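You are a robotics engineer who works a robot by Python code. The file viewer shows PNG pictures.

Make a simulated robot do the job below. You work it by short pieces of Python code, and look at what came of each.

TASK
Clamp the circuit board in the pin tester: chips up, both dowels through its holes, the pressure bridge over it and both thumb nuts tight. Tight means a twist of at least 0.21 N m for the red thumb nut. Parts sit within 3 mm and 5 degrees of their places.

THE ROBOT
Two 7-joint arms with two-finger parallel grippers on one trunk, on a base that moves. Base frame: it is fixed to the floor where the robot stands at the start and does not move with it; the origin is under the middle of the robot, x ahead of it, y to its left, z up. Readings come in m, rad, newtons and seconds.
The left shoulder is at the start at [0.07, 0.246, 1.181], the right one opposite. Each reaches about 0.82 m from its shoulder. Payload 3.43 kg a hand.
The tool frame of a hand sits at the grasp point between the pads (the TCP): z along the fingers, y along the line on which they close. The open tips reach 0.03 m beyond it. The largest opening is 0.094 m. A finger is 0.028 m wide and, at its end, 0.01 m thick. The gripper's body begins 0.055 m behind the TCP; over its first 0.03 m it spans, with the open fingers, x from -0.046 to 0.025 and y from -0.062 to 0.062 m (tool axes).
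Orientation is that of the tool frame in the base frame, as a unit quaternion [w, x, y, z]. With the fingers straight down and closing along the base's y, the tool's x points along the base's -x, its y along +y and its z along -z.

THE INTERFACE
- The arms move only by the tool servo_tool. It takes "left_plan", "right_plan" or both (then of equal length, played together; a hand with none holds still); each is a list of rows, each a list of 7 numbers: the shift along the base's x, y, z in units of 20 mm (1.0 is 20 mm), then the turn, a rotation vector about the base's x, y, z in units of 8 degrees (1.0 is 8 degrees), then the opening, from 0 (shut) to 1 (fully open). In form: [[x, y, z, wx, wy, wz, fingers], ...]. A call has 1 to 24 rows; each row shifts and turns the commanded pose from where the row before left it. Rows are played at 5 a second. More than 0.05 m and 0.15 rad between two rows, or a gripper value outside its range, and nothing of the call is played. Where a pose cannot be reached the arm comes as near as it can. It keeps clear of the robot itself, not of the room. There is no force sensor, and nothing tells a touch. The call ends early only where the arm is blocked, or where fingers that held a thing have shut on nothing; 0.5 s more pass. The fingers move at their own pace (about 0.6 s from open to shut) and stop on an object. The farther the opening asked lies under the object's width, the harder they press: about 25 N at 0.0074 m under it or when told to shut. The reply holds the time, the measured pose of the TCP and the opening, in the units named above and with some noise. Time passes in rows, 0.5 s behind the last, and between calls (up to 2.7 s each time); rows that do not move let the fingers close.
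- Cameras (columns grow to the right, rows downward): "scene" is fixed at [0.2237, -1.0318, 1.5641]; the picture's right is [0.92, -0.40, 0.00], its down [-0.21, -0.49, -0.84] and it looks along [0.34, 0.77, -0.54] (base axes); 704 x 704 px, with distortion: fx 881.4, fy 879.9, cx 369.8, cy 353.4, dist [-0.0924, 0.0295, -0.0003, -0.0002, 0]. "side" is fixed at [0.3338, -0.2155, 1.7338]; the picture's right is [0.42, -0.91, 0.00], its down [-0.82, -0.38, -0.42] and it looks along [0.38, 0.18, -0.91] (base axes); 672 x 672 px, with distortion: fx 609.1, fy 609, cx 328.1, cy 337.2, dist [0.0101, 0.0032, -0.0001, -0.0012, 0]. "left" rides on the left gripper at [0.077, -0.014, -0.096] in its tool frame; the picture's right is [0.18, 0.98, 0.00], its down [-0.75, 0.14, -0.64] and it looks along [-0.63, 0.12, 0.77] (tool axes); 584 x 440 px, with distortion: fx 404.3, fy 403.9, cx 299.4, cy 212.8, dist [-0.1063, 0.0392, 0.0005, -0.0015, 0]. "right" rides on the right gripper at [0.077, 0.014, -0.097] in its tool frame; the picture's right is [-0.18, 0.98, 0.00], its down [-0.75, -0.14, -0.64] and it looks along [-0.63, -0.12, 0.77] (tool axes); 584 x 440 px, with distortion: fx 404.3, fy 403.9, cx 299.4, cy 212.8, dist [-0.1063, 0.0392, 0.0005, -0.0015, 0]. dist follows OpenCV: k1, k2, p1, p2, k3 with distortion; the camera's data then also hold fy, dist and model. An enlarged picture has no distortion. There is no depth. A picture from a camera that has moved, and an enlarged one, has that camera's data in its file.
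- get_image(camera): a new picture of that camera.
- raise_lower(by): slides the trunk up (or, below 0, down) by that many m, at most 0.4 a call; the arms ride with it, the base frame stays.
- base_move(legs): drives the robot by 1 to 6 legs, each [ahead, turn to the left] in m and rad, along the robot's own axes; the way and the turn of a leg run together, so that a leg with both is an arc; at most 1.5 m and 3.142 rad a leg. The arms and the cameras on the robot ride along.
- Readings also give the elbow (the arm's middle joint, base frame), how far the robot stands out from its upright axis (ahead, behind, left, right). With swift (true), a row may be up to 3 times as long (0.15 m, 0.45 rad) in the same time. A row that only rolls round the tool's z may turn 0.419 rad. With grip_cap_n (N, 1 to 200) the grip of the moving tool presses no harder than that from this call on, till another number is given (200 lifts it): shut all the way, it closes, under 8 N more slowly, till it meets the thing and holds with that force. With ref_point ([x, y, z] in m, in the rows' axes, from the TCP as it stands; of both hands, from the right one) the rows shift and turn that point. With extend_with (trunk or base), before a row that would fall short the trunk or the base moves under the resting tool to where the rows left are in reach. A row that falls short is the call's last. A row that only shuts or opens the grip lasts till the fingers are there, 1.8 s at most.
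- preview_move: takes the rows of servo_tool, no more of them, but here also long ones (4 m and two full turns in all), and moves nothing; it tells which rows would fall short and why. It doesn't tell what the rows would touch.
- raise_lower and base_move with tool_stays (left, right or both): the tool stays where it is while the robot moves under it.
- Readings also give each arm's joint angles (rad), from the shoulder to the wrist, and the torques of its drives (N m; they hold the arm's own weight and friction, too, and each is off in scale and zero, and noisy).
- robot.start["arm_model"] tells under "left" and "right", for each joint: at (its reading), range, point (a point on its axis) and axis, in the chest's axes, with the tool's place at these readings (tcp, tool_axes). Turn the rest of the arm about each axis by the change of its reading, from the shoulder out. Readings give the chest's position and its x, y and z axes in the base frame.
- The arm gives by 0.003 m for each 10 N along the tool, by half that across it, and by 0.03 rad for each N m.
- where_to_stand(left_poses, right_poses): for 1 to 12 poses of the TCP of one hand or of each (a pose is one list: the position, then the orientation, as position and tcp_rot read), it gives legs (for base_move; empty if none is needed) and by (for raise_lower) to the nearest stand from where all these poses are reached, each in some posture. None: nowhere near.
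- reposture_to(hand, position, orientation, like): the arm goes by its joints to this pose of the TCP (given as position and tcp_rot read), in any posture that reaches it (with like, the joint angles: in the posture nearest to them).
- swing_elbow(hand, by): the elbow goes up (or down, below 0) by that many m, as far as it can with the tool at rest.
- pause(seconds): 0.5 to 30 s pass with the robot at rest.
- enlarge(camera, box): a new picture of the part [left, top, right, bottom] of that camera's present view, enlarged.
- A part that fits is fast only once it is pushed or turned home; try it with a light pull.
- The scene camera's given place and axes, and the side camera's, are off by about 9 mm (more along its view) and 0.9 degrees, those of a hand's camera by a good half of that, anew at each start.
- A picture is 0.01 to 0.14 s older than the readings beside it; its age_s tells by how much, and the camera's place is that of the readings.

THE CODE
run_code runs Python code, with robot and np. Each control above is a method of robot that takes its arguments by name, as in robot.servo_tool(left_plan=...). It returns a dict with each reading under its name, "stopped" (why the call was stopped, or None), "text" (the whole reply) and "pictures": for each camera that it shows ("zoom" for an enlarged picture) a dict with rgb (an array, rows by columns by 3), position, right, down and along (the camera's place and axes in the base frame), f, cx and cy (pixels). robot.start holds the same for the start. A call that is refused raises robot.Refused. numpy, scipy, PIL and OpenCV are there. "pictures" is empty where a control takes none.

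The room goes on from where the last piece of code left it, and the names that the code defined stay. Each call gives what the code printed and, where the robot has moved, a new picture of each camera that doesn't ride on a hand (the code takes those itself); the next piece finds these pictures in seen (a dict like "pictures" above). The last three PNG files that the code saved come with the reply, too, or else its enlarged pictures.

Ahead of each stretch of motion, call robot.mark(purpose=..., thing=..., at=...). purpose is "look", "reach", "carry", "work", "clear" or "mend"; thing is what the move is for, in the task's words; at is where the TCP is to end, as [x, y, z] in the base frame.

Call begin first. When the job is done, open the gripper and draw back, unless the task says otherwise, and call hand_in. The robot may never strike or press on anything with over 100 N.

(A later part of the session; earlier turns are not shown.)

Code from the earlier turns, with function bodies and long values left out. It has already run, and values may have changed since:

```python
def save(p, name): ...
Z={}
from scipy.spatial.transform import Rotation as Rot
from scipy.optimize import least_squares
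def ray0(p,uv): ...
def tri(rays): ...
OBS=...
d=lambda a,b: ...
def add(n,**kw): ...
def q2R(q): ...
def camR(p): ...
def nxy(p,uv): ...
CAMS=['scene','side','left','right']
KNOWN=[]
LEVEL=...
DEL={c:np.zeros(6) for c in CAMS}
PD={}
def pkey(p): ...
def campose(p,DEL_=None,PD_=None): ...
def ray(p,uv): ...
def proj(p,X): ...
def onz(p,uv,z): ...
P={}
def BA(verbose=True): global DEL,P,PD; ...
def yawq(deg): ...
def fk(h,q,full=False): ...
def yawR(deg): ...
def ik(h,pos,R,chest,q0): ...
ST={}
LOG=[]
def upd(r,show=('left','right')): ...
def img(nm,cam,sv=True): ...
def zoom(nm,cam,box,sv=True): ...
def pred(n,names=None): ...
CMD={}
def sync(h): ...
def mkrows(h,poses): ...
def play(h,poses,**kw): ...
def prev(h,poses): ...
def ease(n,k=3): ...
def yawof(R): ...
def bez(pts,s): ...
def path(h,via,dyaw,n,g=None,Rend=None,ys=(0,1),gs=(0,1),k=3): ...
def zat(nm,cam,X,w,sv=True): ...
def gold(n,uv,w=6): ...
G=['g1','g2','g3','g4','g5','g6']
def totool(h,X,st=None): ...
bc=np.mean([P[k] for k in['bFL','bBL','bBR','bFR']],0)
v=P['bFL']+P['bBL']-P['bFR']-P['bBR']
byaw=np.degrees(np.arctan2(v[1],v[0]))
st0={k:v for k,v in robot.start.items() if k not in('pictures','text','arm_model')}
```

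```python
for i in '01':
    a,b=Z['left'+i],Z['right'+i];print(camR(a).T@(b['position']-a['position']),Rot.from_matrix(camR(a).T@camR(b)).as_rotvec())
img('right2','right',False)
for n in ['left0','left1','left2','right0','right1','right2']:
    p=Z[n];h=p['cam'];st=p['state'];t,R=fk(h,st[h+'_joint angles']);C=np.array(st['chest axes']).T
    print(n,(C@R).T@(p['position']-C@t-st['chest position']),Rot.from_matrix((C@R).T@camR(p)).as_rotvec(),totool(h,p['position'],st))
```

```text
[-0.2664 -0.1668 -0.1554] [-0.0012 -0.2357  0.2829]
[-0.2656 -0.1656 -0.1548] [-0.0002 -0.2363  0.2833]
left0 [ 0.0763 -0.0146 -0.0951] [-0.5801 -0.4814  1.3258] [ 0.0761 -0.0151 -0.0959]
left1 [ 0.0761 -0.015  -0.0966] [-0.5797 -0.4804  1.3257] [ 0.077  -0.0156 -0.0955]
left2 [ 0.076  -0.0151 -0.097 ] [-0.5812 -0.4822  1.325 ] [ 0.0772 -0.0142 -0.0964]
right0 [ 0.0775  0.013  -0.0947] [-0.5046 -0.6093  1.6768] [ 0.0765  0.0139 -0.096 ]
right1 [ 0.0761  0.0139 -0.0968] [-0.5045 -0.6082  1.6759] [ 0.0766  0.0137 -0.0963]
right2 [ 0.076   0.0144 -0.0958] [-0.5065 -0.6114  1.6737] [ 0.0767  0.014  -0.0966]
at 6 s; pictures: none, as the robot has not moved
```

```python
def mountR(s):
    r=np.array([0.1835*s,0.983,0]);a=np.array([-0.631,0.1178*s,0.7667]);r/=np.linalg.norm(r);a-=r*(a@r);a/=np.linalg.norm(a);return np.stack([r,np.cross(a,r),a],1)
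MOUNT={'left':(np.array([0.0766,-0.0143,-0.0963]),mountR(1)),'right':(np.array([0.0766,0.0143,-0.0965]),mountR(-1))}
print([Rot.from_matrix(MOUNT[h][1]).as_rotvec() for h in MOUNT])
# tool features: (pic, hand, feature, uv, sigma_m)
TOBS=[('l2_fa','left','s-2',(114,351),2e-4),('l2_fa','left','s-1',(291.5,368.5),2e-4),('l2_fb','left','s+1',(315.5,369),2e-4),('l2_fb','left','s+2',(460,382.5),2e-4),
('right0','right','s-2',(39,355),3e-4),('right0','right','s-1',(138,347),3e-4),('right0','right','s+1',(428,316),3e-4),('right0','right','s+2',(557,298),3e-4),
('c2_hand','left','s+2',(179,255),2e-4),('c2_hand','left','s+1',(263.5,237),2e-4),('c2_hand','left','s-1',(467,191),2e-4),
('l2_fa','left','t-',(305,39),5e-4),('l2_fb','left','t+',(258,45),5e-4),('c2_hand','left','t-',(531,556),7e-4),('c2_hand','left','t+',(182,643),7e-4),
('left0','left','t-',(163,107),6e-4),('left0','left','t+',(424,150),6e-4),('right0','right','t-',(162,134),6e-4),('right0','right','t+',(437,85),6e-4)]
TP=np.array([0.026,-0.065,0.022,0.04,0.014,0.0297,0.0005])
def tfeat(f,T,op):
    s=1 if f[1]=='+' else -1
    if f[0]=='s': return np.array([T[0],s*T[1+int(f[2])],T[1]])
    return np.array([T[4],s*(op/2+T[6]),T[5]])
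def camtool(h,D=None):
    d=(D or DEL)[h];t,R=MOUNT[h];return t+R@d[:3],R@Rot.from_rotvec(d[3:]).as_matrix()
def BA(verbose=True):
    global DEL,PD,P,TP
    names=[k for k in OBS if len(OBS[k])>=2]
    pics=sorted({n for k in names for n,_ in OBS[k]}|{k[0] for k in KNOWN}|{k[0] for k in TOBS})
    keys=sorted({pkey(Z[n]) for n in pics if Z[n]['cam'] in('left','right')})
    keys+=sorted({(h,Z[n]['state']['time']) for n,h,*_ in TOBS if Z[n]['cam']!=h})
    X0=np.array([tri([ray(n,uv) for n,uv in OBS[k]])[0] for k in names])
    ob=[(i,n,nxy(Z[n],uv)) for i,k in enumerate(names) for n,uv in OBS[k]]
    tob=[(n,h,f,nxy(Z[n],uv),s,q2R(Z[n]['state'][h+'_tcp_rot'])) for n,h,f,uv,s in TOBS]
    def unpack(x):
        D={c:x[6*i:6*i+6] for i,c in enumerate(CAMS)};T=x[24:31];o=31
        Q={k:x[o+6*i:o+6*i+6] for i,k in enumerate(keys)};o+=6*len(keys)
        return D,Q,x[o:].reshape(-1,3),T
    def res(x):
        D,Q,X,T=unpack(x);cp={n:campose(Z[n],D,Q) for n in pics};r=[];ct={h:camtool(h,D) for h in MOUNT}
        for i,n,m in ob:
            o,R=cp[n];c=R.T@(X[i]-o);r+=list((c[:2]/c[2]-m)*min(Z[n]['f'],c[2]/1e-4))
        for n,uv,W,s in KNOWN:
            o,R=cp[n];c=R.T@(W-o);r+=list((c[:2]/c[2]-nxy(Z[n],uv))*c[2]/s)
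        for n,h,f,m,s,Rt in tob:
            st=Z[n]['state'];W=tfeat(f,T,st[h+'_opening'])
            if Z[n]['cam']==h:o,R=ct[h]
            else:
                q=Q[(h,st['time'])];W=Rt@(W+np.cross(q[3:],W))+st[h+'_position']+q[:3];o,R=cp[n]
            c=R.T@(W-o);r+=list((c[:2]/c[2]-m)*c[2]/s)
        r+=[(T[4]-0.0138)/0.0005,(T[5]-0.0297)/0.0005,(T[6]-0.0003)/0.001]
        for c in CAMS:
            s=1 if c in('scene','side') else 0.55
            r+=list(D[c][:3]/(np.array([0.005,0.005,0.009])*s))+list(D[c][3:]/(0.009*s))
        for k in keys: r+=list(Q[k][:3]/0.00045)+list(Q[k][3:]/0.0008)
        for L in LEVEL:
            z=np.array([X[names.index(k),2] for k in L if k in names])
            if len(z)>1:r+=list((z-z.mean())/0.0001)
        return np.array(r)
    x0=np.r_[np.concatenate([DEL[c] for c in CAMS]),TP,np.concatenate([PD.get(k,np.zeros(6)) for k in keys]),X0.ravel()]
    s=least_squares(res,x0,x_scale=0.001,max_nfev=8)
    DEL,PD,X,TP=unpack(s.x);P.update(zip(names,X))
    C=np.linalg.inv(s.jac.T@s.jac);sd=unpack(np.sqrt(np.diag(C)))
    if verbose:
        for c in CAMS:print(c,DEL[c],sd[0][c])
        print('TP',TP)
        for i,k in enumerate(names):
            if verbose is True or k in verbose:print(k,X[i],sd[2][i])
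    rr=s.fun[:2*len(ob)].reshape(-1,2)
    print('rms',np.sqrt((rr**2).mean()),'big',[(names[o[0]],o[1],np.round(e,1)) for o,e in zip(ob,rr) if np.linalg.norm(e)>2])
    print('known',np.round(s.fun[2*len(ob):2*len(ob)+2*len(KNOWN)+2*len(TOBS)],1))
    print('pose noise mm',[np.round(v[:3]*1000,1).tolist() for v in PD.values()])
KEY=['studL','studR','dowL','dowR','holeA','holeB','brN','brF','nut1','nut2','rFL','pFL']
BA(KEY)
bc=np.mean([P[k] for k in['bFL','bBL','bBR','bFR']],0);v=P['bFL']+P['bBL']-P['bFR']-P['bBR'];byaw=np.degrees(np.arctan2(v[1],v[0]));print(bc,byaw,totool('left',bc))
```

```text
[array([-0.58  , -0.4818,  1.3259]), array([-0.5057, -0.6089,  1.6757])]
scene [-0.0109 -0.0028 -0.0058 -0.0014  0.003  -0.0042] [0.0019 0.0015 0.0022 0.0011 0.0014 0.0012]
side [-0.0013  0.0059 -0.0008 -0.0102 -0.0008  0.0019] [0.0019 0.0017 0.0014 0.0018 0.0019 0.0015]
left [ 0.0015 -0.0012 -0.006   0.002   0.0081  0.0036] [0.0002 0.0005 0.0006 0.0015 0.0016 0.0014]
right [-0.0012  0.003   0.0014 -0.0054  0.0021  0.0065] [0.0002 0.0005 0.0006 0.0016 0.0015 0.0014]
TP [ 0.0247 -0.0645  0.0216  0.0394  0.0139  0.0297  0.001 ]
studL [ 0.6528 -0.0344  0.877 ] [0.0004 0.0005 0.0007]
studR [ 0.6488 -0.184   0.877 ] [0.0005 0.0005 0.0007]
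dowL [ 0.631  -0.0609  0.8503] [0.0004 0.0005 0.0008]
dowR [ 0.6555 -0.1572  0.8503] [0.0005 0.0005 0.0008]
pFL [ 0.5983 -0.013   0.8309] [0.0004 0.0005 0.0008]
holeA [0.6084 0.1691 0.8021] [0.0004 0.0005 0.0007]
holeB [0.6396 0.0744 0.8021] [0.0004 0.0005 0.0007]
brN [0.7577 0.0776 0.801 ] [0.0005 0.0006 0.0009]
brF [0.9069 0.0911 0.801 ] [0.0007 0.0007 0.0009]
nut1 [ 0.7746 -0.1631  0.8006] [0.0007 0.0006 0.0009]
nut2 [ 0.751  -0.3772  0.8006] [0.0008 0.0008 0.0009]
rFL [ 0.6324 -0.0748  0.8402] [0.0004 0.0005 0.0008]
rms 0.5107922266102854 big [('pBR', 'r0_test', array([-0.3, -2. ]))]
known [ 0.1 -0.7  0.4 -0.2 -0.1 -0.3  0.6  0.4 -0.  -0.4 -0.2 -0.6  0.2  0.2 -0.3  0.4 -0.2  0.5  0.   0.1  0.1 -0.5 -0.3 -0.4 -0.1  0.3  0.1 -0.7 -0.4 -0.1  0.2
 -0.4 -0.5  0.6  0.3  0.2  0.  -0.  -0.4  0.2  0.3  0.3 -0.1 -0.4 -0.6 -0.1]
pose noise mm [[-0.1, -0.1, -0.2], [0.4, -0.1, -0.1], [0.2, 0.3, 0.1], [0.3, 0.3, -0.1], [0.2, 0.1, 0.1], [0.2, -0.3, -0.4]]
[0.6165 0.1213 0.8021] 92.64916434030091 [ 0.0005 -0.0026  0.0733]
at 6 s; pictures: none, as the robot has not moved
```

```python
CMD['left'][0]=np.array([0.6139,0.1215,0.8753])
gp=np.array([bc[0],bc[1],0.8253])
robot.mark(purpose='reach',thing='circuit board',at=gp.tolist())
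pl=path('left',[gp+[0,0,0.03],gp],byaw-yawof(CMD['left'][1]),6,g=0.74)
pl+=[(gp,pl[-1][1],0.5)]
play('left',pl,grip_cap_n=20)
img('left3','left');zat('c3','scene',bc,110);zoom('l3_board','left',[100,0,480,286]);
```

```text
t 8.0 left [0.6164, 0.1204, 0.8243] yaw,ty,tx [92.75  0.09  0.24] open 0.0549 q [2.276, -0.26, 0.093, 2.093, 0.588, -0.215, 1.522] tau [13.31, 2.52, -1.06, -1.88, 0.13, -0.1, 0.36]
  meas-cmd mm [-0.1 -0.9 -1. ] deg [0.24 0.09 0.11] chest [0.2088, -0.0128, 1.1805]
at 8 s; pictures: scene, side, left3.png, c3.png, l3_board.png
```

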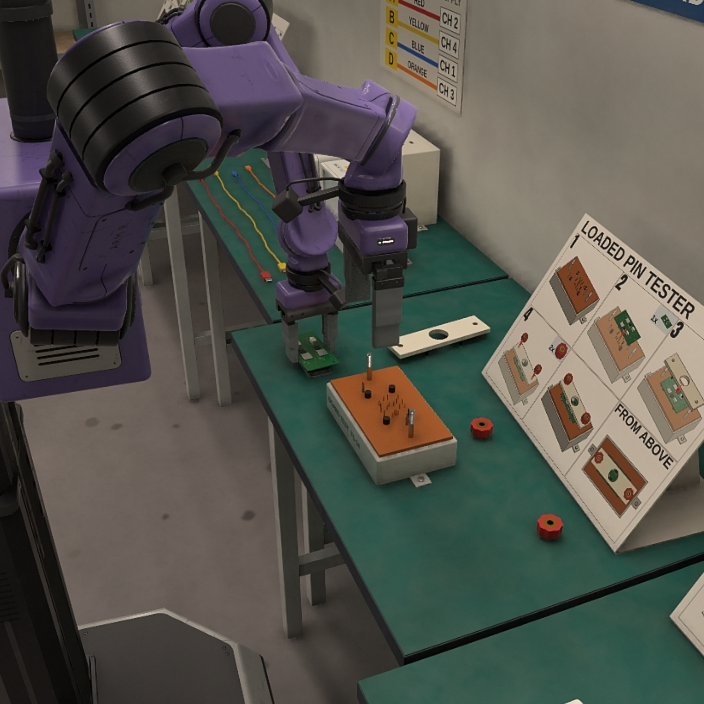

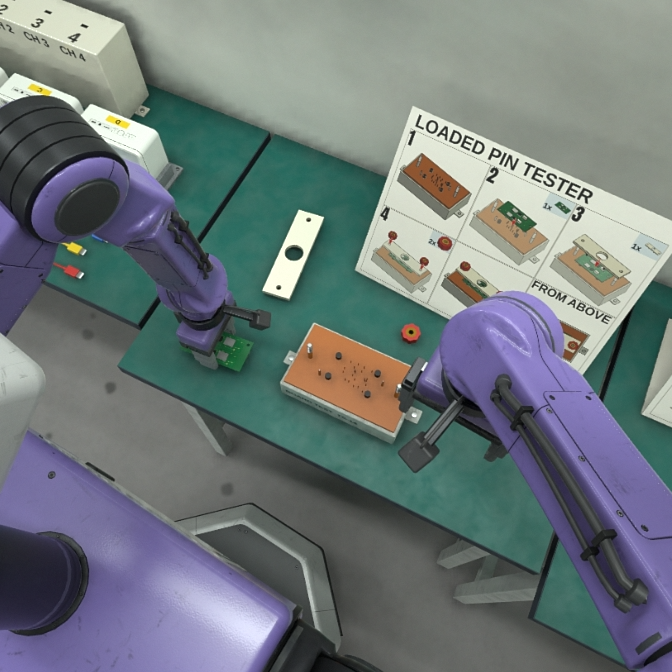

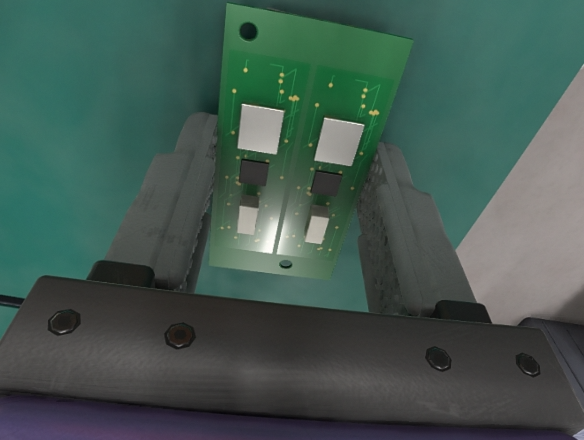

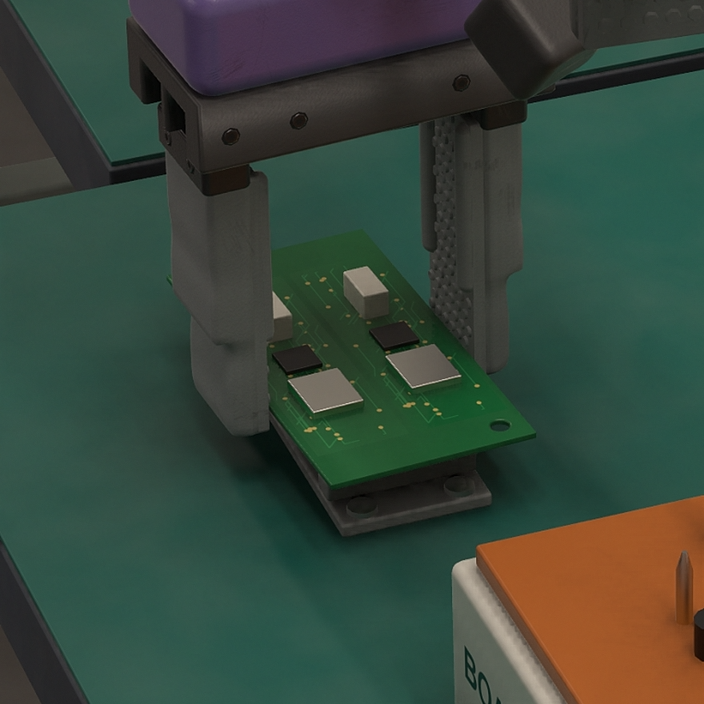

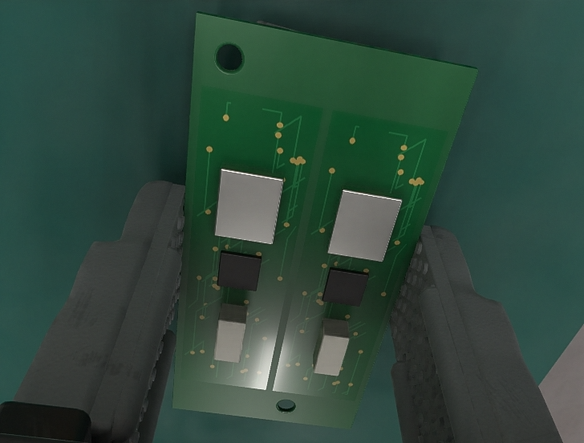

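```python
def rigid_fit(model,obs,T0,frame=None,h=None,prior=None):
    # model: name->xyz ; obs: list (pic,name,uv); pose in world or (frame='tool') in the tool frame
    def f(x):
        R=Rot.from_rotvec(x[3:]).as_matrix()@T0[1];t=T0[0]+x[:3];r=[]
        for n,k,uv in obs:
            o,C=camtool(h) if frame=='tool' else campose(Z[n])
            c=C.T@(R@model[k]+t-o);r+=list((c[:2]/c[2]-nxy(Z[n],uv))*c[2]*1e4)
        if prior is not None: r+=list(x/np.array(prior))
        return np.array(r)
    s=least_squares(f,np.zeros(6),x_scale=1e-3)
    return T0[0]+s.x[:3],Rot.from_rotvec(s.x[3:]).as_matrix()@T0[1],np.round(s.fun/10,2)
BM={k:P[k]-bc for k in ['holeA','holeB','bFL','bBL','bBR','bFR']+G}
ob=[('l3_board','holeB',(230,58.5)),('l3_board','holeA',(286,406)),('l3_board','bBR',(196,13)),('l3_board','bFR',(477,70)),('l3_board','bBL',(173,408.5)),('l3_board','bFL',(353,429))]
ob+=[('l3_board',k,np.array(gold('l3_board',uv,5))+0.5) for k,uv in zip(G,[(226,118),(352.5,141),(209.5,149),(332,171),(280,279),(383.5,294)])]
Rt=q2R(ST['left_tcp_rot'])
tB,RB,e=rigid_fit(BM,ob,(np.array([0,0,0.023]),Rt.T),'tool','left');print(tB,np.degrees(Rot.from_matrix(Rt@RB).as_rotvec()),e)
hA=RB@BM['holeA']+tB;hB=RB@BM['holeB']+tB;print(hA,hB,np.linalg.norm(hA-hB),np.linalg.norm(P['dowL']-P['dowR']))
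def align2(a,b,A,B):
    # tool points a,b -> world points A,B with the tool upright
    va=yawR(0)@(b-a);vb=B-A;y=np.degrees(np.arctan2(vb[1],vb[0])-np.arctan2(va[1],va[0]));y=(y+180)%360-180
    return (A+B)/2-yawR(y)@((a+b)/2),y
tp,ty=align2(hA,hB,P['dowR'],P['dowL']);print(tp,ty,(P['studL']+P['studR'])/2)
p0=CMD['left'][0];hv=np.array([tp[0],tp[1],0.881])
pl=path('left',[p0+[0,0,0.17],[tp[0],tp[1],1.0],[tp[0],tp[1],0.96],hv],ty-yawof(CMD['left'][1]),24)
R0=CMD['left'][1];y0=yawof(R0);w=np.array([0,0.65]+[1]*21+[0.35]);w=np.cumsum(w)/w.sum()
pl=[(p,yawR(y0+(ty-y0)*s),g) for (p,_,g),s in zip(pl,w)]
for p,R,g in pl:print(p,round(yawof(R)),round(np.linalg.norm((p-P['studL'])[:2]),3),round(p[2]-0.03-0.877,3))
prev('left',pl)
```

```text
[-0.0017  0.0001  0.023 ] [0.1754 0.337  0.4618] [-0.07  0.1   0.22  0.13  0.15 -0.09  0.16 -0.06  0.19 -0.02 -0.4   0.01 -0.07  0.04 -0.09 -0.05 -0.06  0.05 -0.07 -0.02  0.02 -0.02  0.02 -0.07]
[-0.0497  0.0063  0.023 ] [ 0.0461 -0.0211  0.023 ] 0.09966115750758504 0.09942367366768762
[ 0.6507 -0.1075  0.8732] -91.66009888117014 [ 0.6508 -0.1092  0.877 ]
[0.6165 0.1213 0.8297] 93 0.16 -0.077
[0.6166 0.1207 0.8398] 87 0.159 -0.067
[0.6169 0.1184 0.8556] 79 0.157 -0.051
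[0.6176 0.1139 0.8724] 70 0.152 -0.035
[0.6186 0.1072 0.8884] 62 0.146 -0.019
[0.6199 0.0985 0.9034] 54 0.137 -0.004
[0.6215 0.0879 0.9171] 45 0.126 0.01
[0.6233 0.0756 0.9293] 37 0.114 0.022
[0.6254 0.062  0.94  ] 29 0.1 0.033
[0.6276 0.0474 0.9491] 20 0.086 0.042
[0.6299 0.0319 0.9567] 12 0.07 0.05
[0.6323 0.0157 0.9626] 3 0.054 0.056
[ 0.6348 -0.0009  0.967 ] -5 0.038 0.06
[ 0.6373 -0.0179  0.9697] -13 0.023 0.063
[ 0.6399 -0.0351  0.9705] -22 0.013 0.063
[ 0.6425 -0.0523  0.969 ] -30 0.021 0.062
[ 0.6449 -0.0689  0.9647] -38 0.035 0.058
[ 0.6472 -0.0841  0.9566] -47 0.05 0.05
[ 0.649  -0.0961  0.9442] -55 0.062 0.037
[ 0.6501 -0.1033  0.9285] -64 0.069 0.022
[ 0.6506 -0.1065  0.9114] -72 0.072 0.004
[ 0.6507 -0.1074  0.8955] -80 0.073 -0.011
[ 0.6507 -0.1075  0.8854] -89 0.073 -0.022
[ 0.6507 -0.1075  0.881 ] -92 0.073 -0.026
24 rows max step 0.017402735832534204 0.14621834023361666
every row is in reach
at 8 s; pictures: scene, side
```

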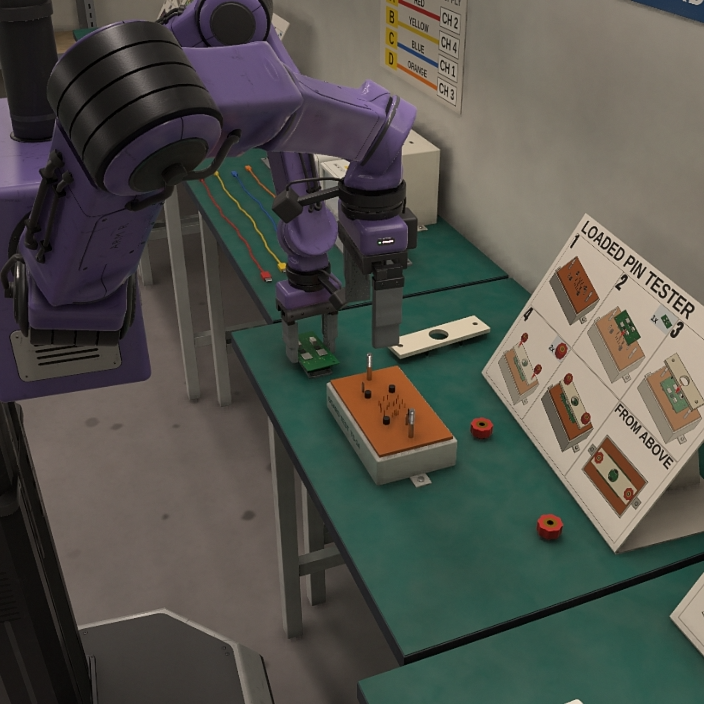

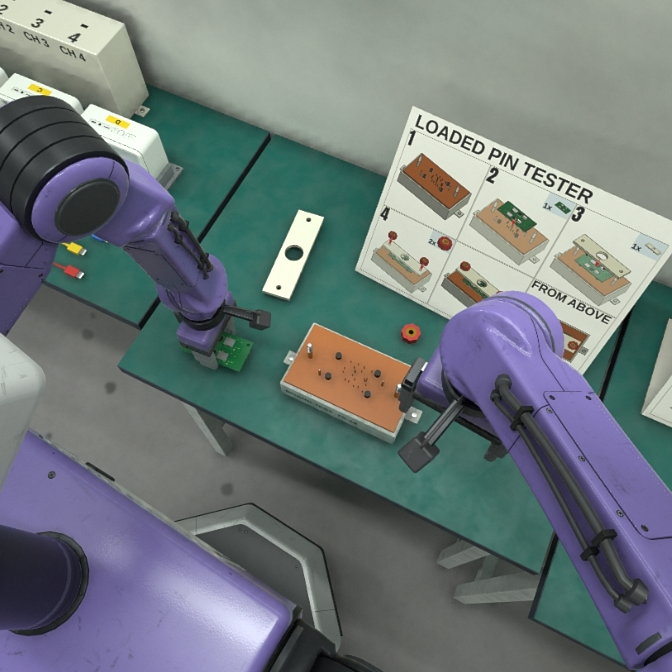

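```python
hv=np.array([tp[0],tp[1],0.882])
pl=path('left',[p0+[0,0,0.16],[tp[0],tp[1],0.99],[tp[0],tp[1],0.96],hv],ty-y0,24)
pl=[(p,yawR(y0+(ty-y0)*s),g) for (p,_,g),s in zip(pl,w)]
robot.mark(purpose='carry',thing='circuit board',at=[float(tp[0]),float(tp[1]),0.865])
play('left',pl)
zoom('l4_board','left',[80,0,480,302]);zat('c4','scene',[0.651,-0.109,0.85],110);zat('r4','right',[0.651,-0.109,0.85],200);
for n in ['l4_board','c4','r4']:pred(n)
```

```text
t 13.4 left [0.6503, -0.1098, 0.8835] yaw,ty,tx [-91.62  -0.08  -0.24] open 0.0549 q [2.112, -0.232, 0.653, 1.543, -0.461, -0.855, -0.168] tau [14.88, 5.22, 3.84, -5.0, 0.12, 0.02, 0.27]
  meas-cmd mm [-0.4 -2.3  1.5] deg [-0.24 -0.08  0.04] chest [0.2089, -0.0129, 1.1805]
l4_board {'dowL': (251.8, 33.7), 'dowR': (302.0, 359.3), 'pBR': (398.1, 419.6), 'pFR': (132.4, 388.4), 'nut1': (577.4, 316.7), 'rFL': (256.0, 84.3), 'rBL': (404.0, 112.1), 'rFR': (232.3, 297.3), 'rBR': (346.9, 312.7), 'scR': (269.4, 357.4)}
c4 {'studL': (227.2, 80.4), 'studR': (497.7, 438.0), 'dowL': (185.7, 257.8), 'dowR': (467.4, 463.8), 'pBL': (406.2, 157.6), 'holeB': (3.4, 129.7), 'bBR': (40.0, 137.1), 'brN': (423.5, 29.1), 'brNR': (424.1, 89.9), 'rFL': (215.5, 324.8), 'rBL': (368.9, 289.6), 'scL': (166.2, 319.0), 'rFR': (333.5, 491.5), 'rBR': (491.9, 452.7)}
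r4 {'studR': (89.0, 282.0), 'dowL': (471.2, 74.0), 'dowR': (153.8, 243.8), 'pBL': (556.8, 242.1), 'pBR': (21.8, 376.1), 'rFL': (407.2, 84.3), 'rBL': (396.7, 200.7), 'scL': (568.6, 31.3), 'rFR': (184.8, 146.9), 'rBR': (189.3, 255.4)}
at 13 s; pictures: scene, side, l4_board.png, c4.png, r4.png
```

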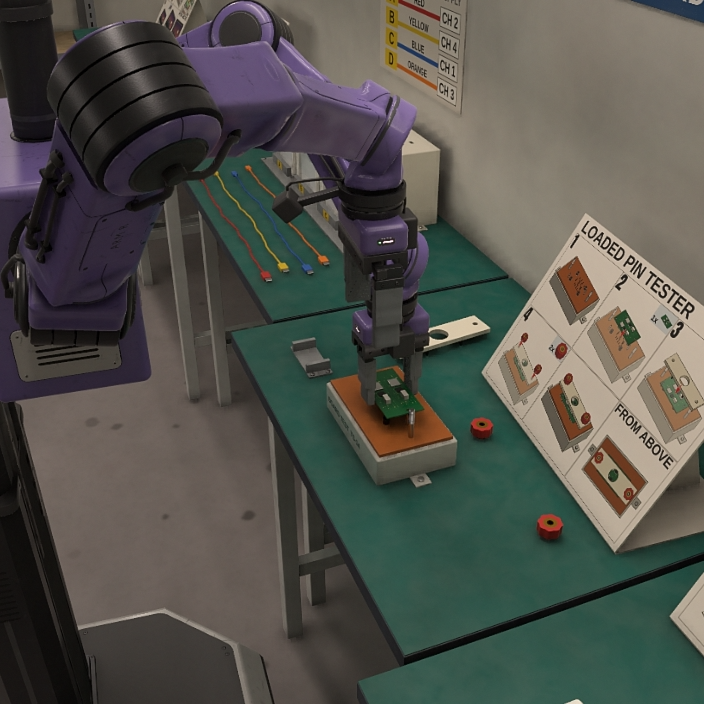

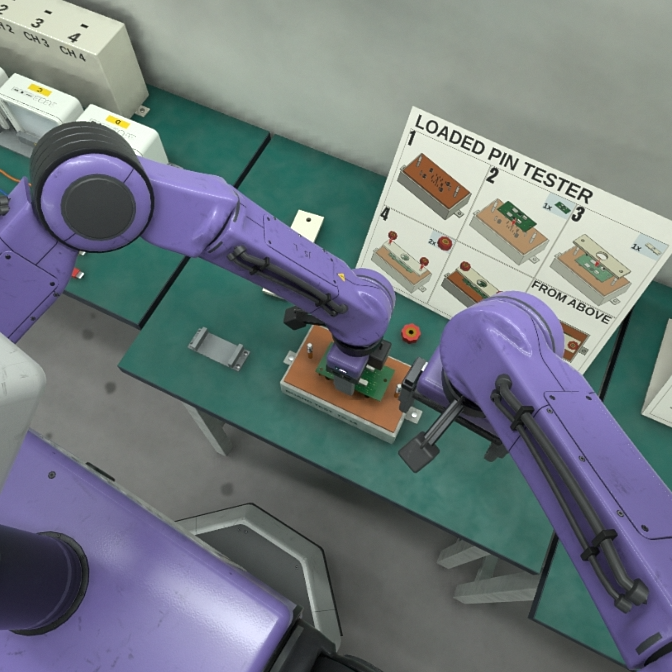

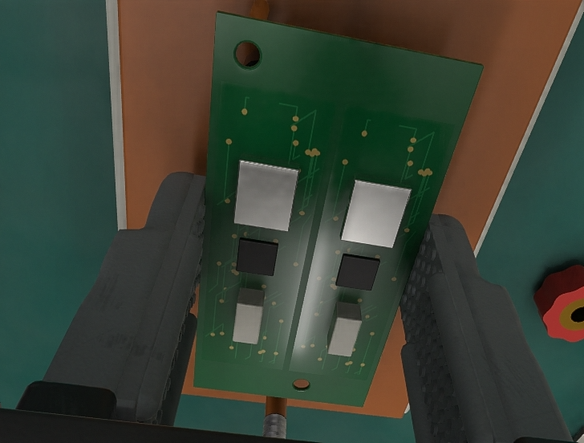

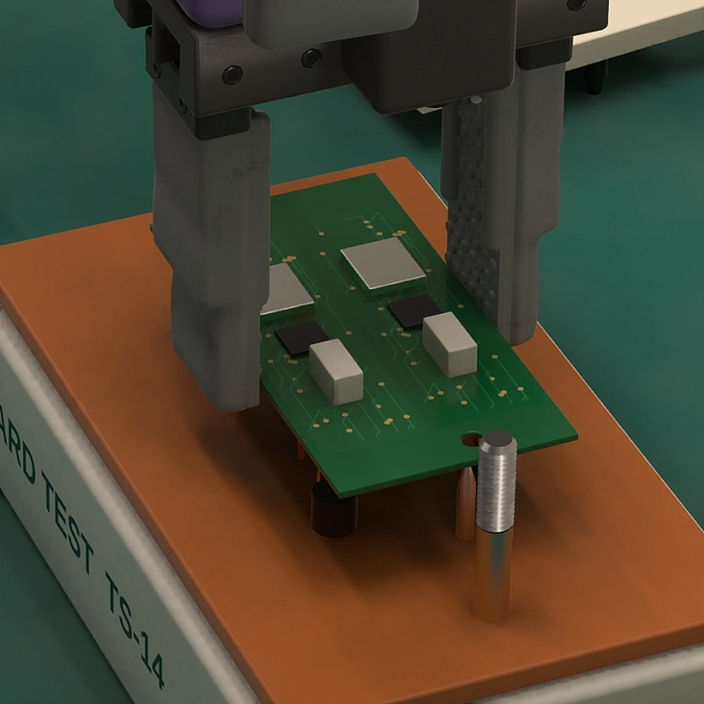

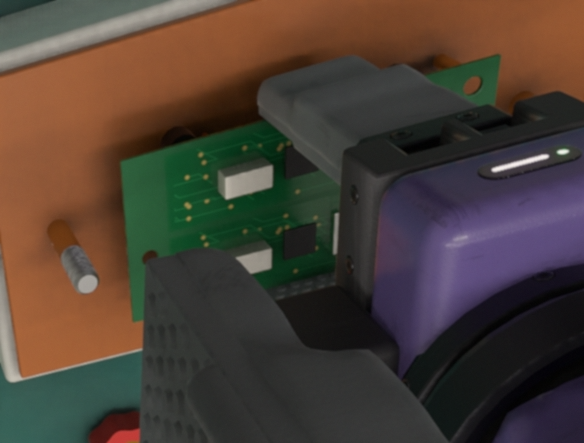

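```python
zat('s4','side',[0.651,-0.109,0.858],110);pred('s4')
Rt=q2R(ST['left_tcp_rot']);tt=np.array(ST['left_position'])
for k in BM:
    X=Rt@(RB@BM[k]+tB)+tt;print(k,X,proj('s4',X),proj('c4',X),proj('r4',X))
```

```text
s4 {'studL': (70.9, 188.8), 'studR': (619.4, 438.4), 'dowL': (131.4, 342.4), 'dowR': (519.4, 409.2), 'pBL': (103.8, 61.0), 'rFL': (183.4, 373.2), 'rBL': (247.8, 250.6), 'rFR': (424.9, 484.5), 'rBR': (486.0, 358.4)}
holeA [ 0.6552 -0.1598  0.8608] [531.7039 399.7564] [472.5543 431.0308] [154.658  257.6605]
holeB [ 0.6305 -0.0632  0.8603] [138.4591 333.1056] [188.0461 226.8481] [479.875   84.1432]
bFL [ 0.6768 -0.1669  0.8609] [591.1456 337.0633] [577.9463 425.0008] [138.5258 322.674 ]
bBL [ 0.6214 -0.1659  0.8606] [501.9231 527.603 ] [340.9659 484.7857] [125.4144 162.0441]
bBR [ 0.6239 -0.056   0.8602] [101.1201 344.6542] [148.2878 217.3966] [508.8512  52.4346]
bFR [ 0.6792 -0.0575  0.8605] [198.6775 162.8689] [372.9702 166.306 ] [483.1603 233.145 ]
g1 [ 0.6306 -0.0749  0.8603] [180.8462 351.0507] [208.9487 253.3696] [437.7002  97.1253]
g2 [ 0.6576 -0.0755  0.8605] [227.7457 261.2326] [319.6651 227.6426] [428.6696 185.4309]
g3 [ 0.6276 -0.0823  0.8603] [202.6048 372.814 ] [209.7737 273.429 ] [412.0559  94.8373]
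g4 [ 0.6546 -0.0829  0.8605] [249.4089 282.5704] [321.0622 247.4548] [404.2651 183.365 ]
g5 [ 0.6471 -0.1134  0.8606] [348.0545 354.9177] [347.5378 326.3135] [302.7171 190.1725]
g6 [ 0.6741 -0.114   0.8607] [393.2471 265.012 ] [459.4207 299.5939] [300.4915 269.7449]
at 13 s; pictures: s4.png
```

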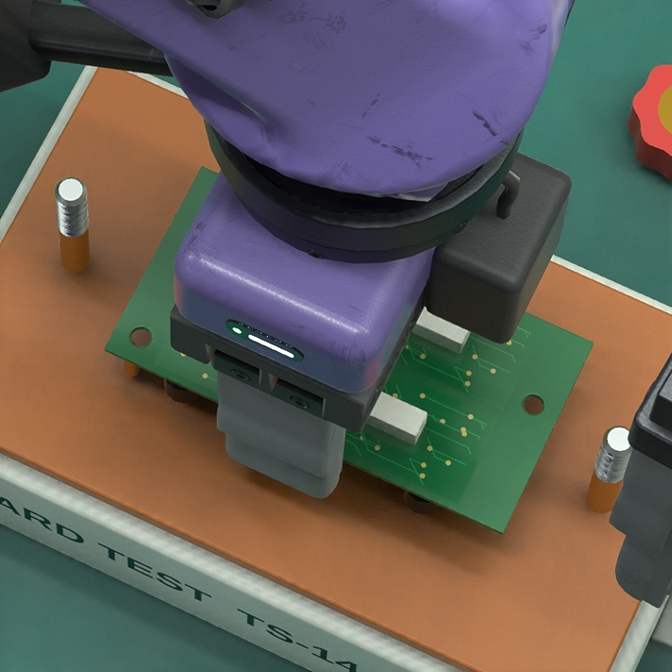

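```python
ob=[('s4','holeA',(534.5,404.5)),('s4','holeB',(141.5,337)),('s4','bFL',(593.5,342)),('s4','bBL',(504,532)),('s4','bBR',(104.5,349)),('s4','bFR',(202,167.5)),
('c4','holeA',(472.5,439)),('c4','bFL',(578.5,434)),('c4','bBL',(340,493)),('c4','bFR',(373.5,173.5))]
ob+=[('c4',k,np.array(gold('c4',uv,5))+0.5) for k,uv in [('g2',(320.5,234)),('g4',(322,254)),('g5',(347.5,333.5))]]
tW,RW,e=rigid_fit(BM,ob,(Rt@tB+tt,Rt@RB));print(e)
A=RW@BM['holeA']+tW;B=RW@BM['holeB']+tW
print('A-dowR',(A-P['dowR'])*1000,'B-dowL',(B-P['dowL'])*1000, 'normal',RW[:,2])
# hand camera check: board in the tool
ob=[('l4_board','holeB',(247,53.7)),('l4_board','holeA',(301.5,385)),('l4_board','bBR',(216,11)),('l4_board','bFR',(483,65)),('l4_board','bBL',(193.5,387)),('l4_board','bFL',(364.5,407))]
ob+=[('l4_board',k,np.array(gold('l4_board',uv,4))+0.5) for k,uv in zip(G[:4],[(244.5,112),(364,133),(228.5,141.5),(345.5,162)])]
tB2,RB2,e=rigid_fit(BM,ob,(tB,RB),'tool','left');print(tB2,np.degrees(Rot.from_matrix(RB2@RB.T).as_rotvec()),e)
o,C=campose(Z['l4_board']);ot,Ct=camtool('left');Rw=C@Ct.T;tw=o-Rw@ot;print('tcp by cam reading',tw,'by fixed cams',tW-Rw@tB2)
t,R=fk('left',ST['left_joint angles']);print('fk',np.array(ST['chest axes']).T@t+ST['chest position'])
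```

```text
[-0.03  0.03  0.03 -0.06  0.09  0.05  0.11  0.05 -0.05 -0.2   0.02 -0.14  0.05  0.03 -0.07 -0.09  0.2  -0.11  0.11 -0.11 -0.23  0.13 -0.22  0.14 -0.14  0.15]
A-dowR [-0.7179 -3.5376  9.148 ] B-dowL [-0.6596 -3.2778  9.0211] normal [-0.0021  0.0006  1.    ]
[-0.0014 -0.      0.0226] [0.0105 0.1473 0.0363] [ 0.13  0.29  0.1   0.13  0.06 -0.05  0.22  0.1   0.27  0.07 -0.31 -0.05 -0.16 -0.11 -0.06 -0.16 -0.16 -0.07 -0.08 -0.13]
tcp by cam reading [ 0.6509 -0.1096  0.8827] by fixed cams [ 0.65   -0.1112  0.882 ]
fk [ 0.6498 -0.1105  0.8818]
at 13 s; pictures: none, as the robot has not moved
```

```python
p,R,g=CMD['left'];R=Rot.from_euler('z',0.03,degrees=True).as_matrix()@R
dxy=np.array([0.0007,0.0034,0])
pl=[(p+dxy*a+[0,0,-z],R,g) for a,z in [(0.6,0.0015),(1,0.0035),(1,0.006),(1,0.0082),(1,0.0097)]]
play('left',pl)
zoom('l5_board','left',[80,0,480,302]);zat('c5','scene',[0.651,-0.109,0.85],110);zat('s5','side',[0.651,-0.109,0.858],110);
```

```text
t 14.7 left [0.6524, -0.1057, 0.8718] yaw,ty,tx [-91.62   0.    -0.16] open 0.0549 q [2.093, -0.234, 0.637, 1.541, -0.473, -0.834, -0.175] tau [14.83, 4.16, 2.93, -4.72, -0.05, 0.08, 0.35]
  meas-cmd mm [ 1.  -1.6 -0.5] deg [-0.16  0.    0.01] chest [0.2089, -0.0128, 1.1804]
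at 15 s; pictures: scene, side, l5_board.png, c5.png, s5.png
```

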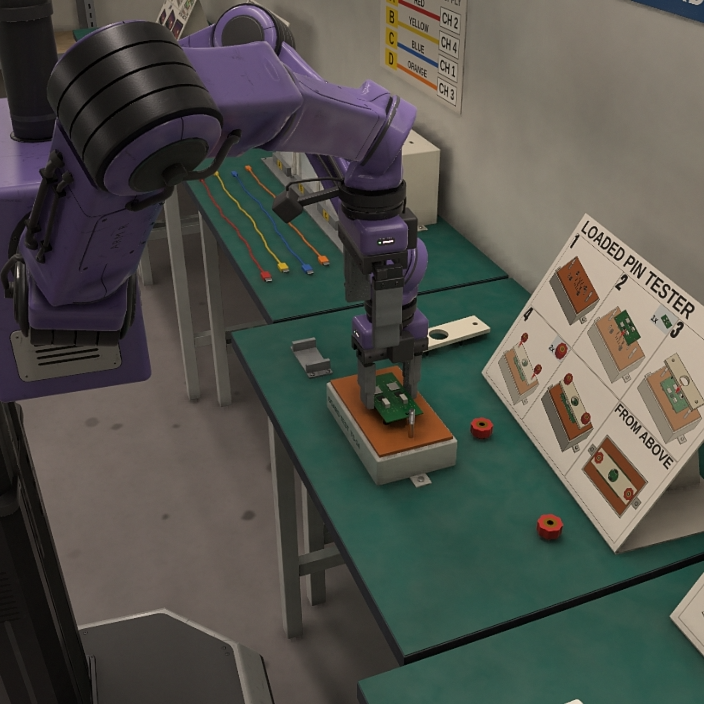

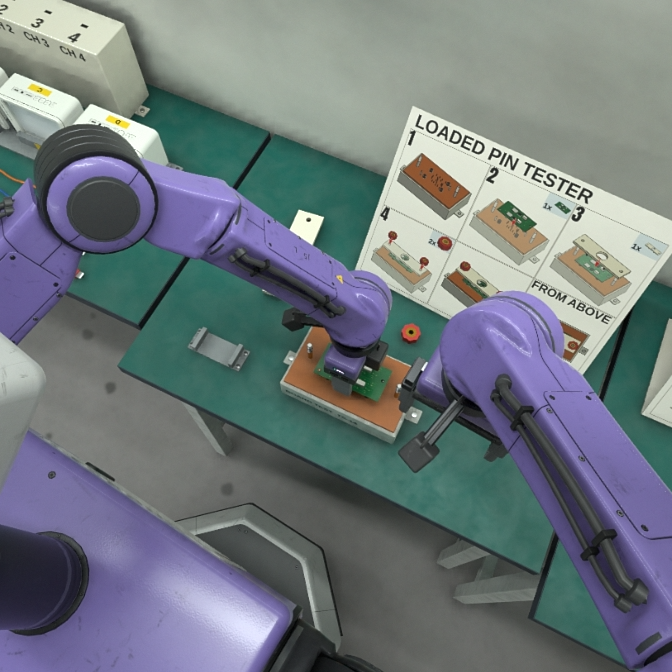

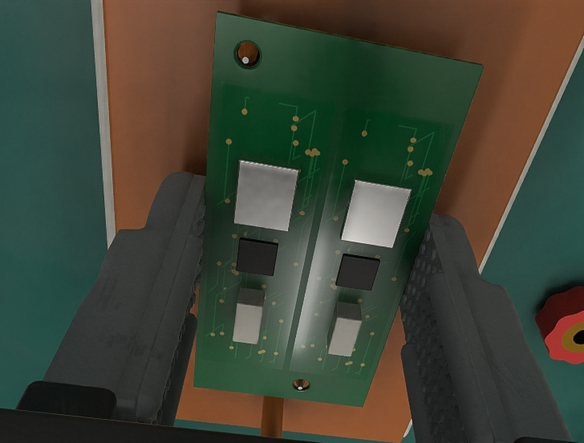

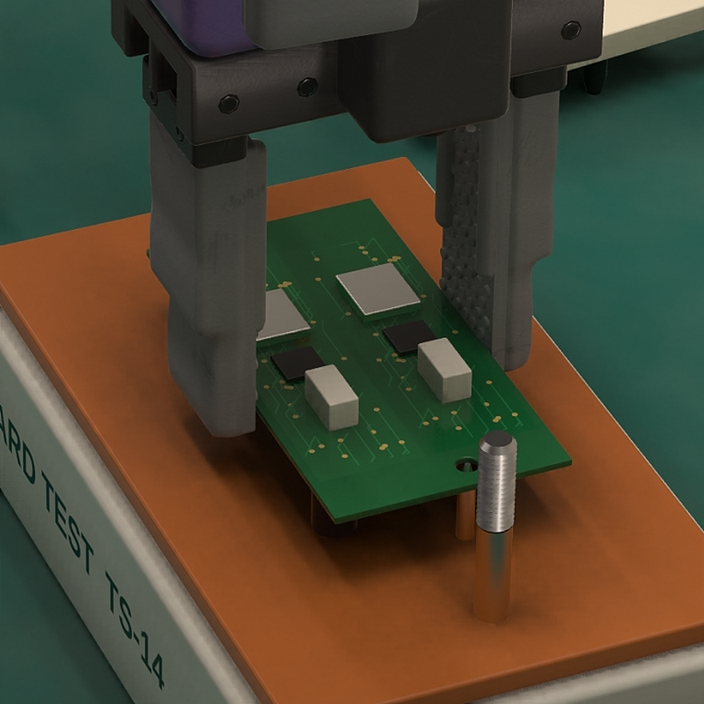

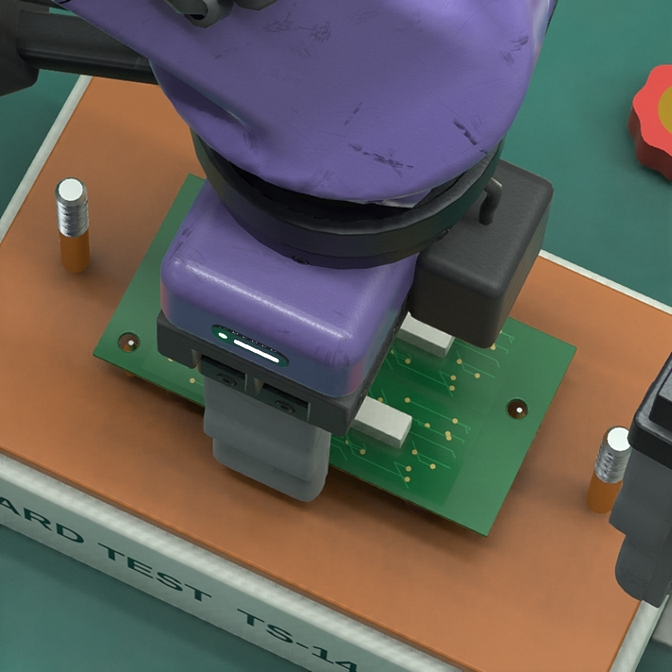

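```python
p,R,g=CMD['left'];dxy=np.array([-0.0002,-0.0006,0])
pl=[(p+dxy*a+[0,0,-z],R,g) for a,z in [(0.7,0.001),(1,0.003),(1,0.005),(1,0.0067),(1,0.0077)]]
play('left',pl)
zoom('l6_board','left',[80,0,480,302]);zat('c6','scene',[0.651,-0.109,0.85],110);
brc=(P['brN']+P['brF'])/2;v=P['brF']-P['brN'];bryaw=np.degrees(np.arctan2(v[1],v[0]));print(brc,bryaw)
for uv in [(288,443),(487,383)]:print(Rot.from_euler('z',-bryaw,degrees=True).apply(onz('c_bridge',uv,0.781)-brc))
```

```text
t 15.9 left [0.6517, -0.1054, 0.8645] yaw,ty,tx [-91.46   0.    -0.16] open 0.0549 q [2.077, -0.243, 0.627, 1.532, -0.48, -0.82, -0.176] tau [14.59, 4.86, 2.61, -3.85, -0.11, -0.06, 0.27]
  meas-cmd mm [ 0.5 -0.7 -0.1] deg [-0.16  0.    0.17] chest [0.2089, -0.013, 1.1805]
[0.8323 0.0844 0.801 ] 5.1837522815274495
[-0.0345 -0.0208 -0.02  ]
[ 0.0334 -0.0208 -0.02  ]
at 16 s; pictures: scene, side, l6_board.png, c6.png
```

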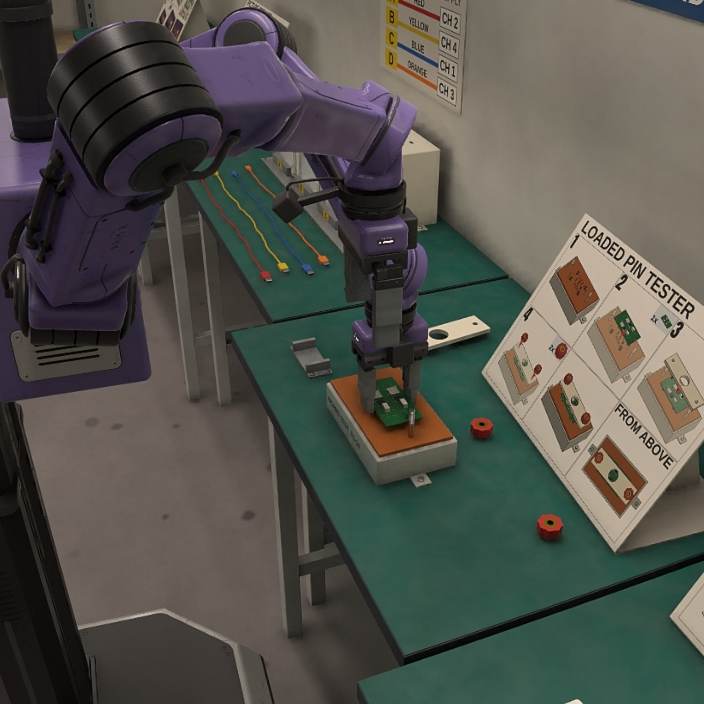

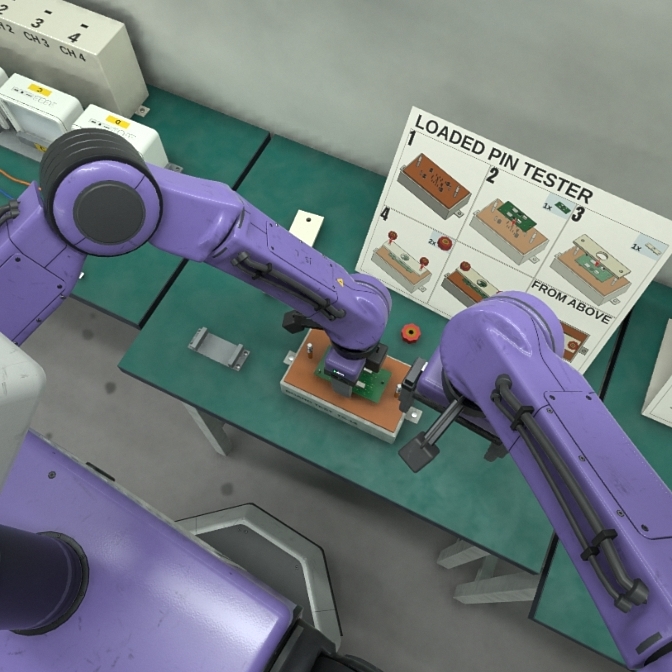

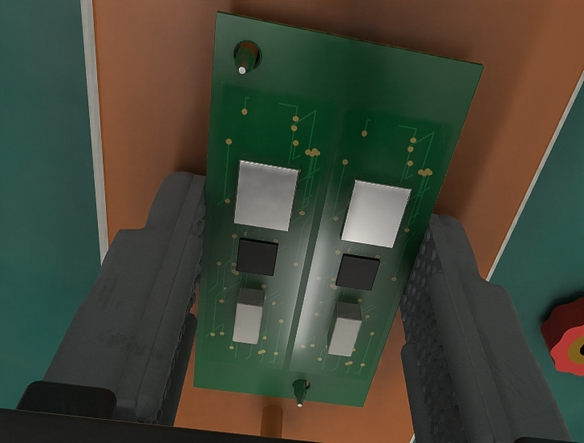

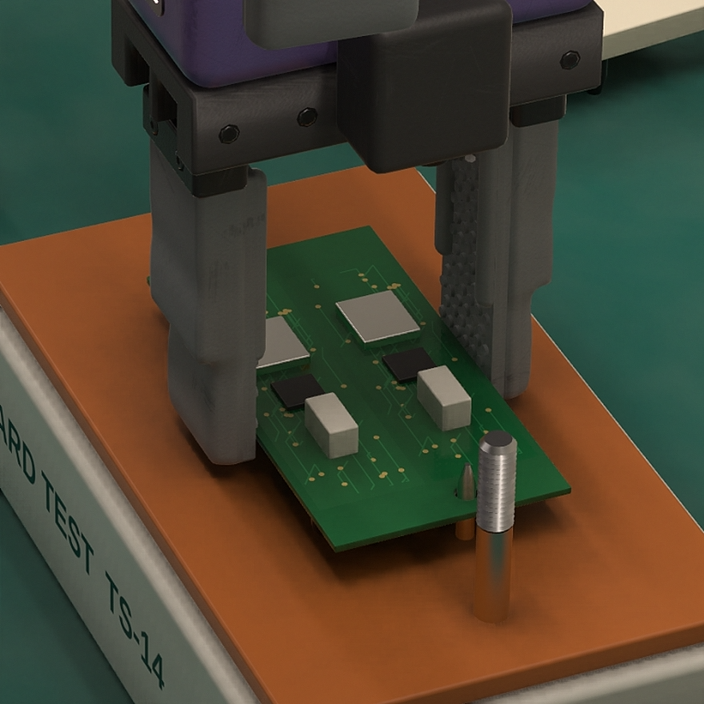

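```python
CMD['left'][0]=CMD['left'][0]+[0,-0.0014,0]
p,R,g=CMD['left']
robot.mark(purpose='clear',thing='circuit board',at=(p+[0,0,0.045]).tolist())
pl=[(p,R,0.74)]+[(p+[0,0,z],R,0.74) for z in (0.008,0.025,0.045)]
play('left',pl)
p=CMD['left'][0];gp=np.array([brc[0],brc[1],0.8205])
pl=path('left',[p+[0,0,0.07],gp+[-0.02,-0.02,0.17],gp+[0,0,0.1],gp],bryaw-yawof(R),18,g=0.74,ys=(0.02,0.82))
for q,R_,g in pl:print(q,round(yawof(R_)))
prev('left',pl)
zoom('l7_board','left',[80,0,480,302]);zat('c7','scene',[0.651,-0.109,0.85],110);pred('l7_board')
```

```text
t 17.5 left [0.6498, -0.1068, 0.9092] yaw,ty,tx [-91.46  -0.08  -0.24] open 0.0691 q [2.168, -0.185, 0.693, 1.585, -0.45, -0.904, -0.15] tau [15.22, 5.44, 3.88, -4.51, 0.14, -0.02, 0.21]
  meas-cmd mm [-1.4 -0.7 -0.4] deg [-0.24 -0.08  0.17] chest [0.2086, -0.0129, 1.181]
[ 0.6517 -0.1056  0.9155] -92
[ 0.6558 -0.1012  0.928 ] -88
[ 0.6674 -0.089   0.942 ] -80
[ 0.6824 -0.0731  0.9516] -73
[ 0.6984 -0.0563  0.9575] -65
[ 0.7147 -0.039   0.9608] -57
[ 0.7311 -0.0217  0.9616] -49
[ 0.7476 -0.0043  0.9601] -41
[0.7639 0.0128 0.9561] -34
[0.7797 0.0294 0.9493] -26
[0.7946 0.0451 0.9391] -18
[0.8079 0.059  0.925 ] -10
[0.8187 0.0702 0.9068] -2
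[0.826  0.0779 0.8854] 5
[0.8302 0.0823 0.8623] 5
[0.8319 0.084  0.8405] 5
[0.8323 0.0843 0.8265] 5
[0.8323 0.0844 0.8205] 5
18 rows max step 0.023948709432381508 0.1362677793810336
every row is in reach
l7_board {'studR': (275.8, 412.1), 'dowL': (264.7, 17.0), 'dowR': (305.4, 311.4), 'pBR': (392.2, 375.6), 'pFR': (151.5, 344.5), 'nut1': (556.1, 282.7), 'rFL': (267.2, 62.0), 'rBL': (394.2, 86.6), 'rFR': (243.8, 255.3), 'rBR': (345.4, 270.1), 'scR': (274.6, 323.5)}
at 18 s; pictures: scene, side, l7_board.png, c7.png
```

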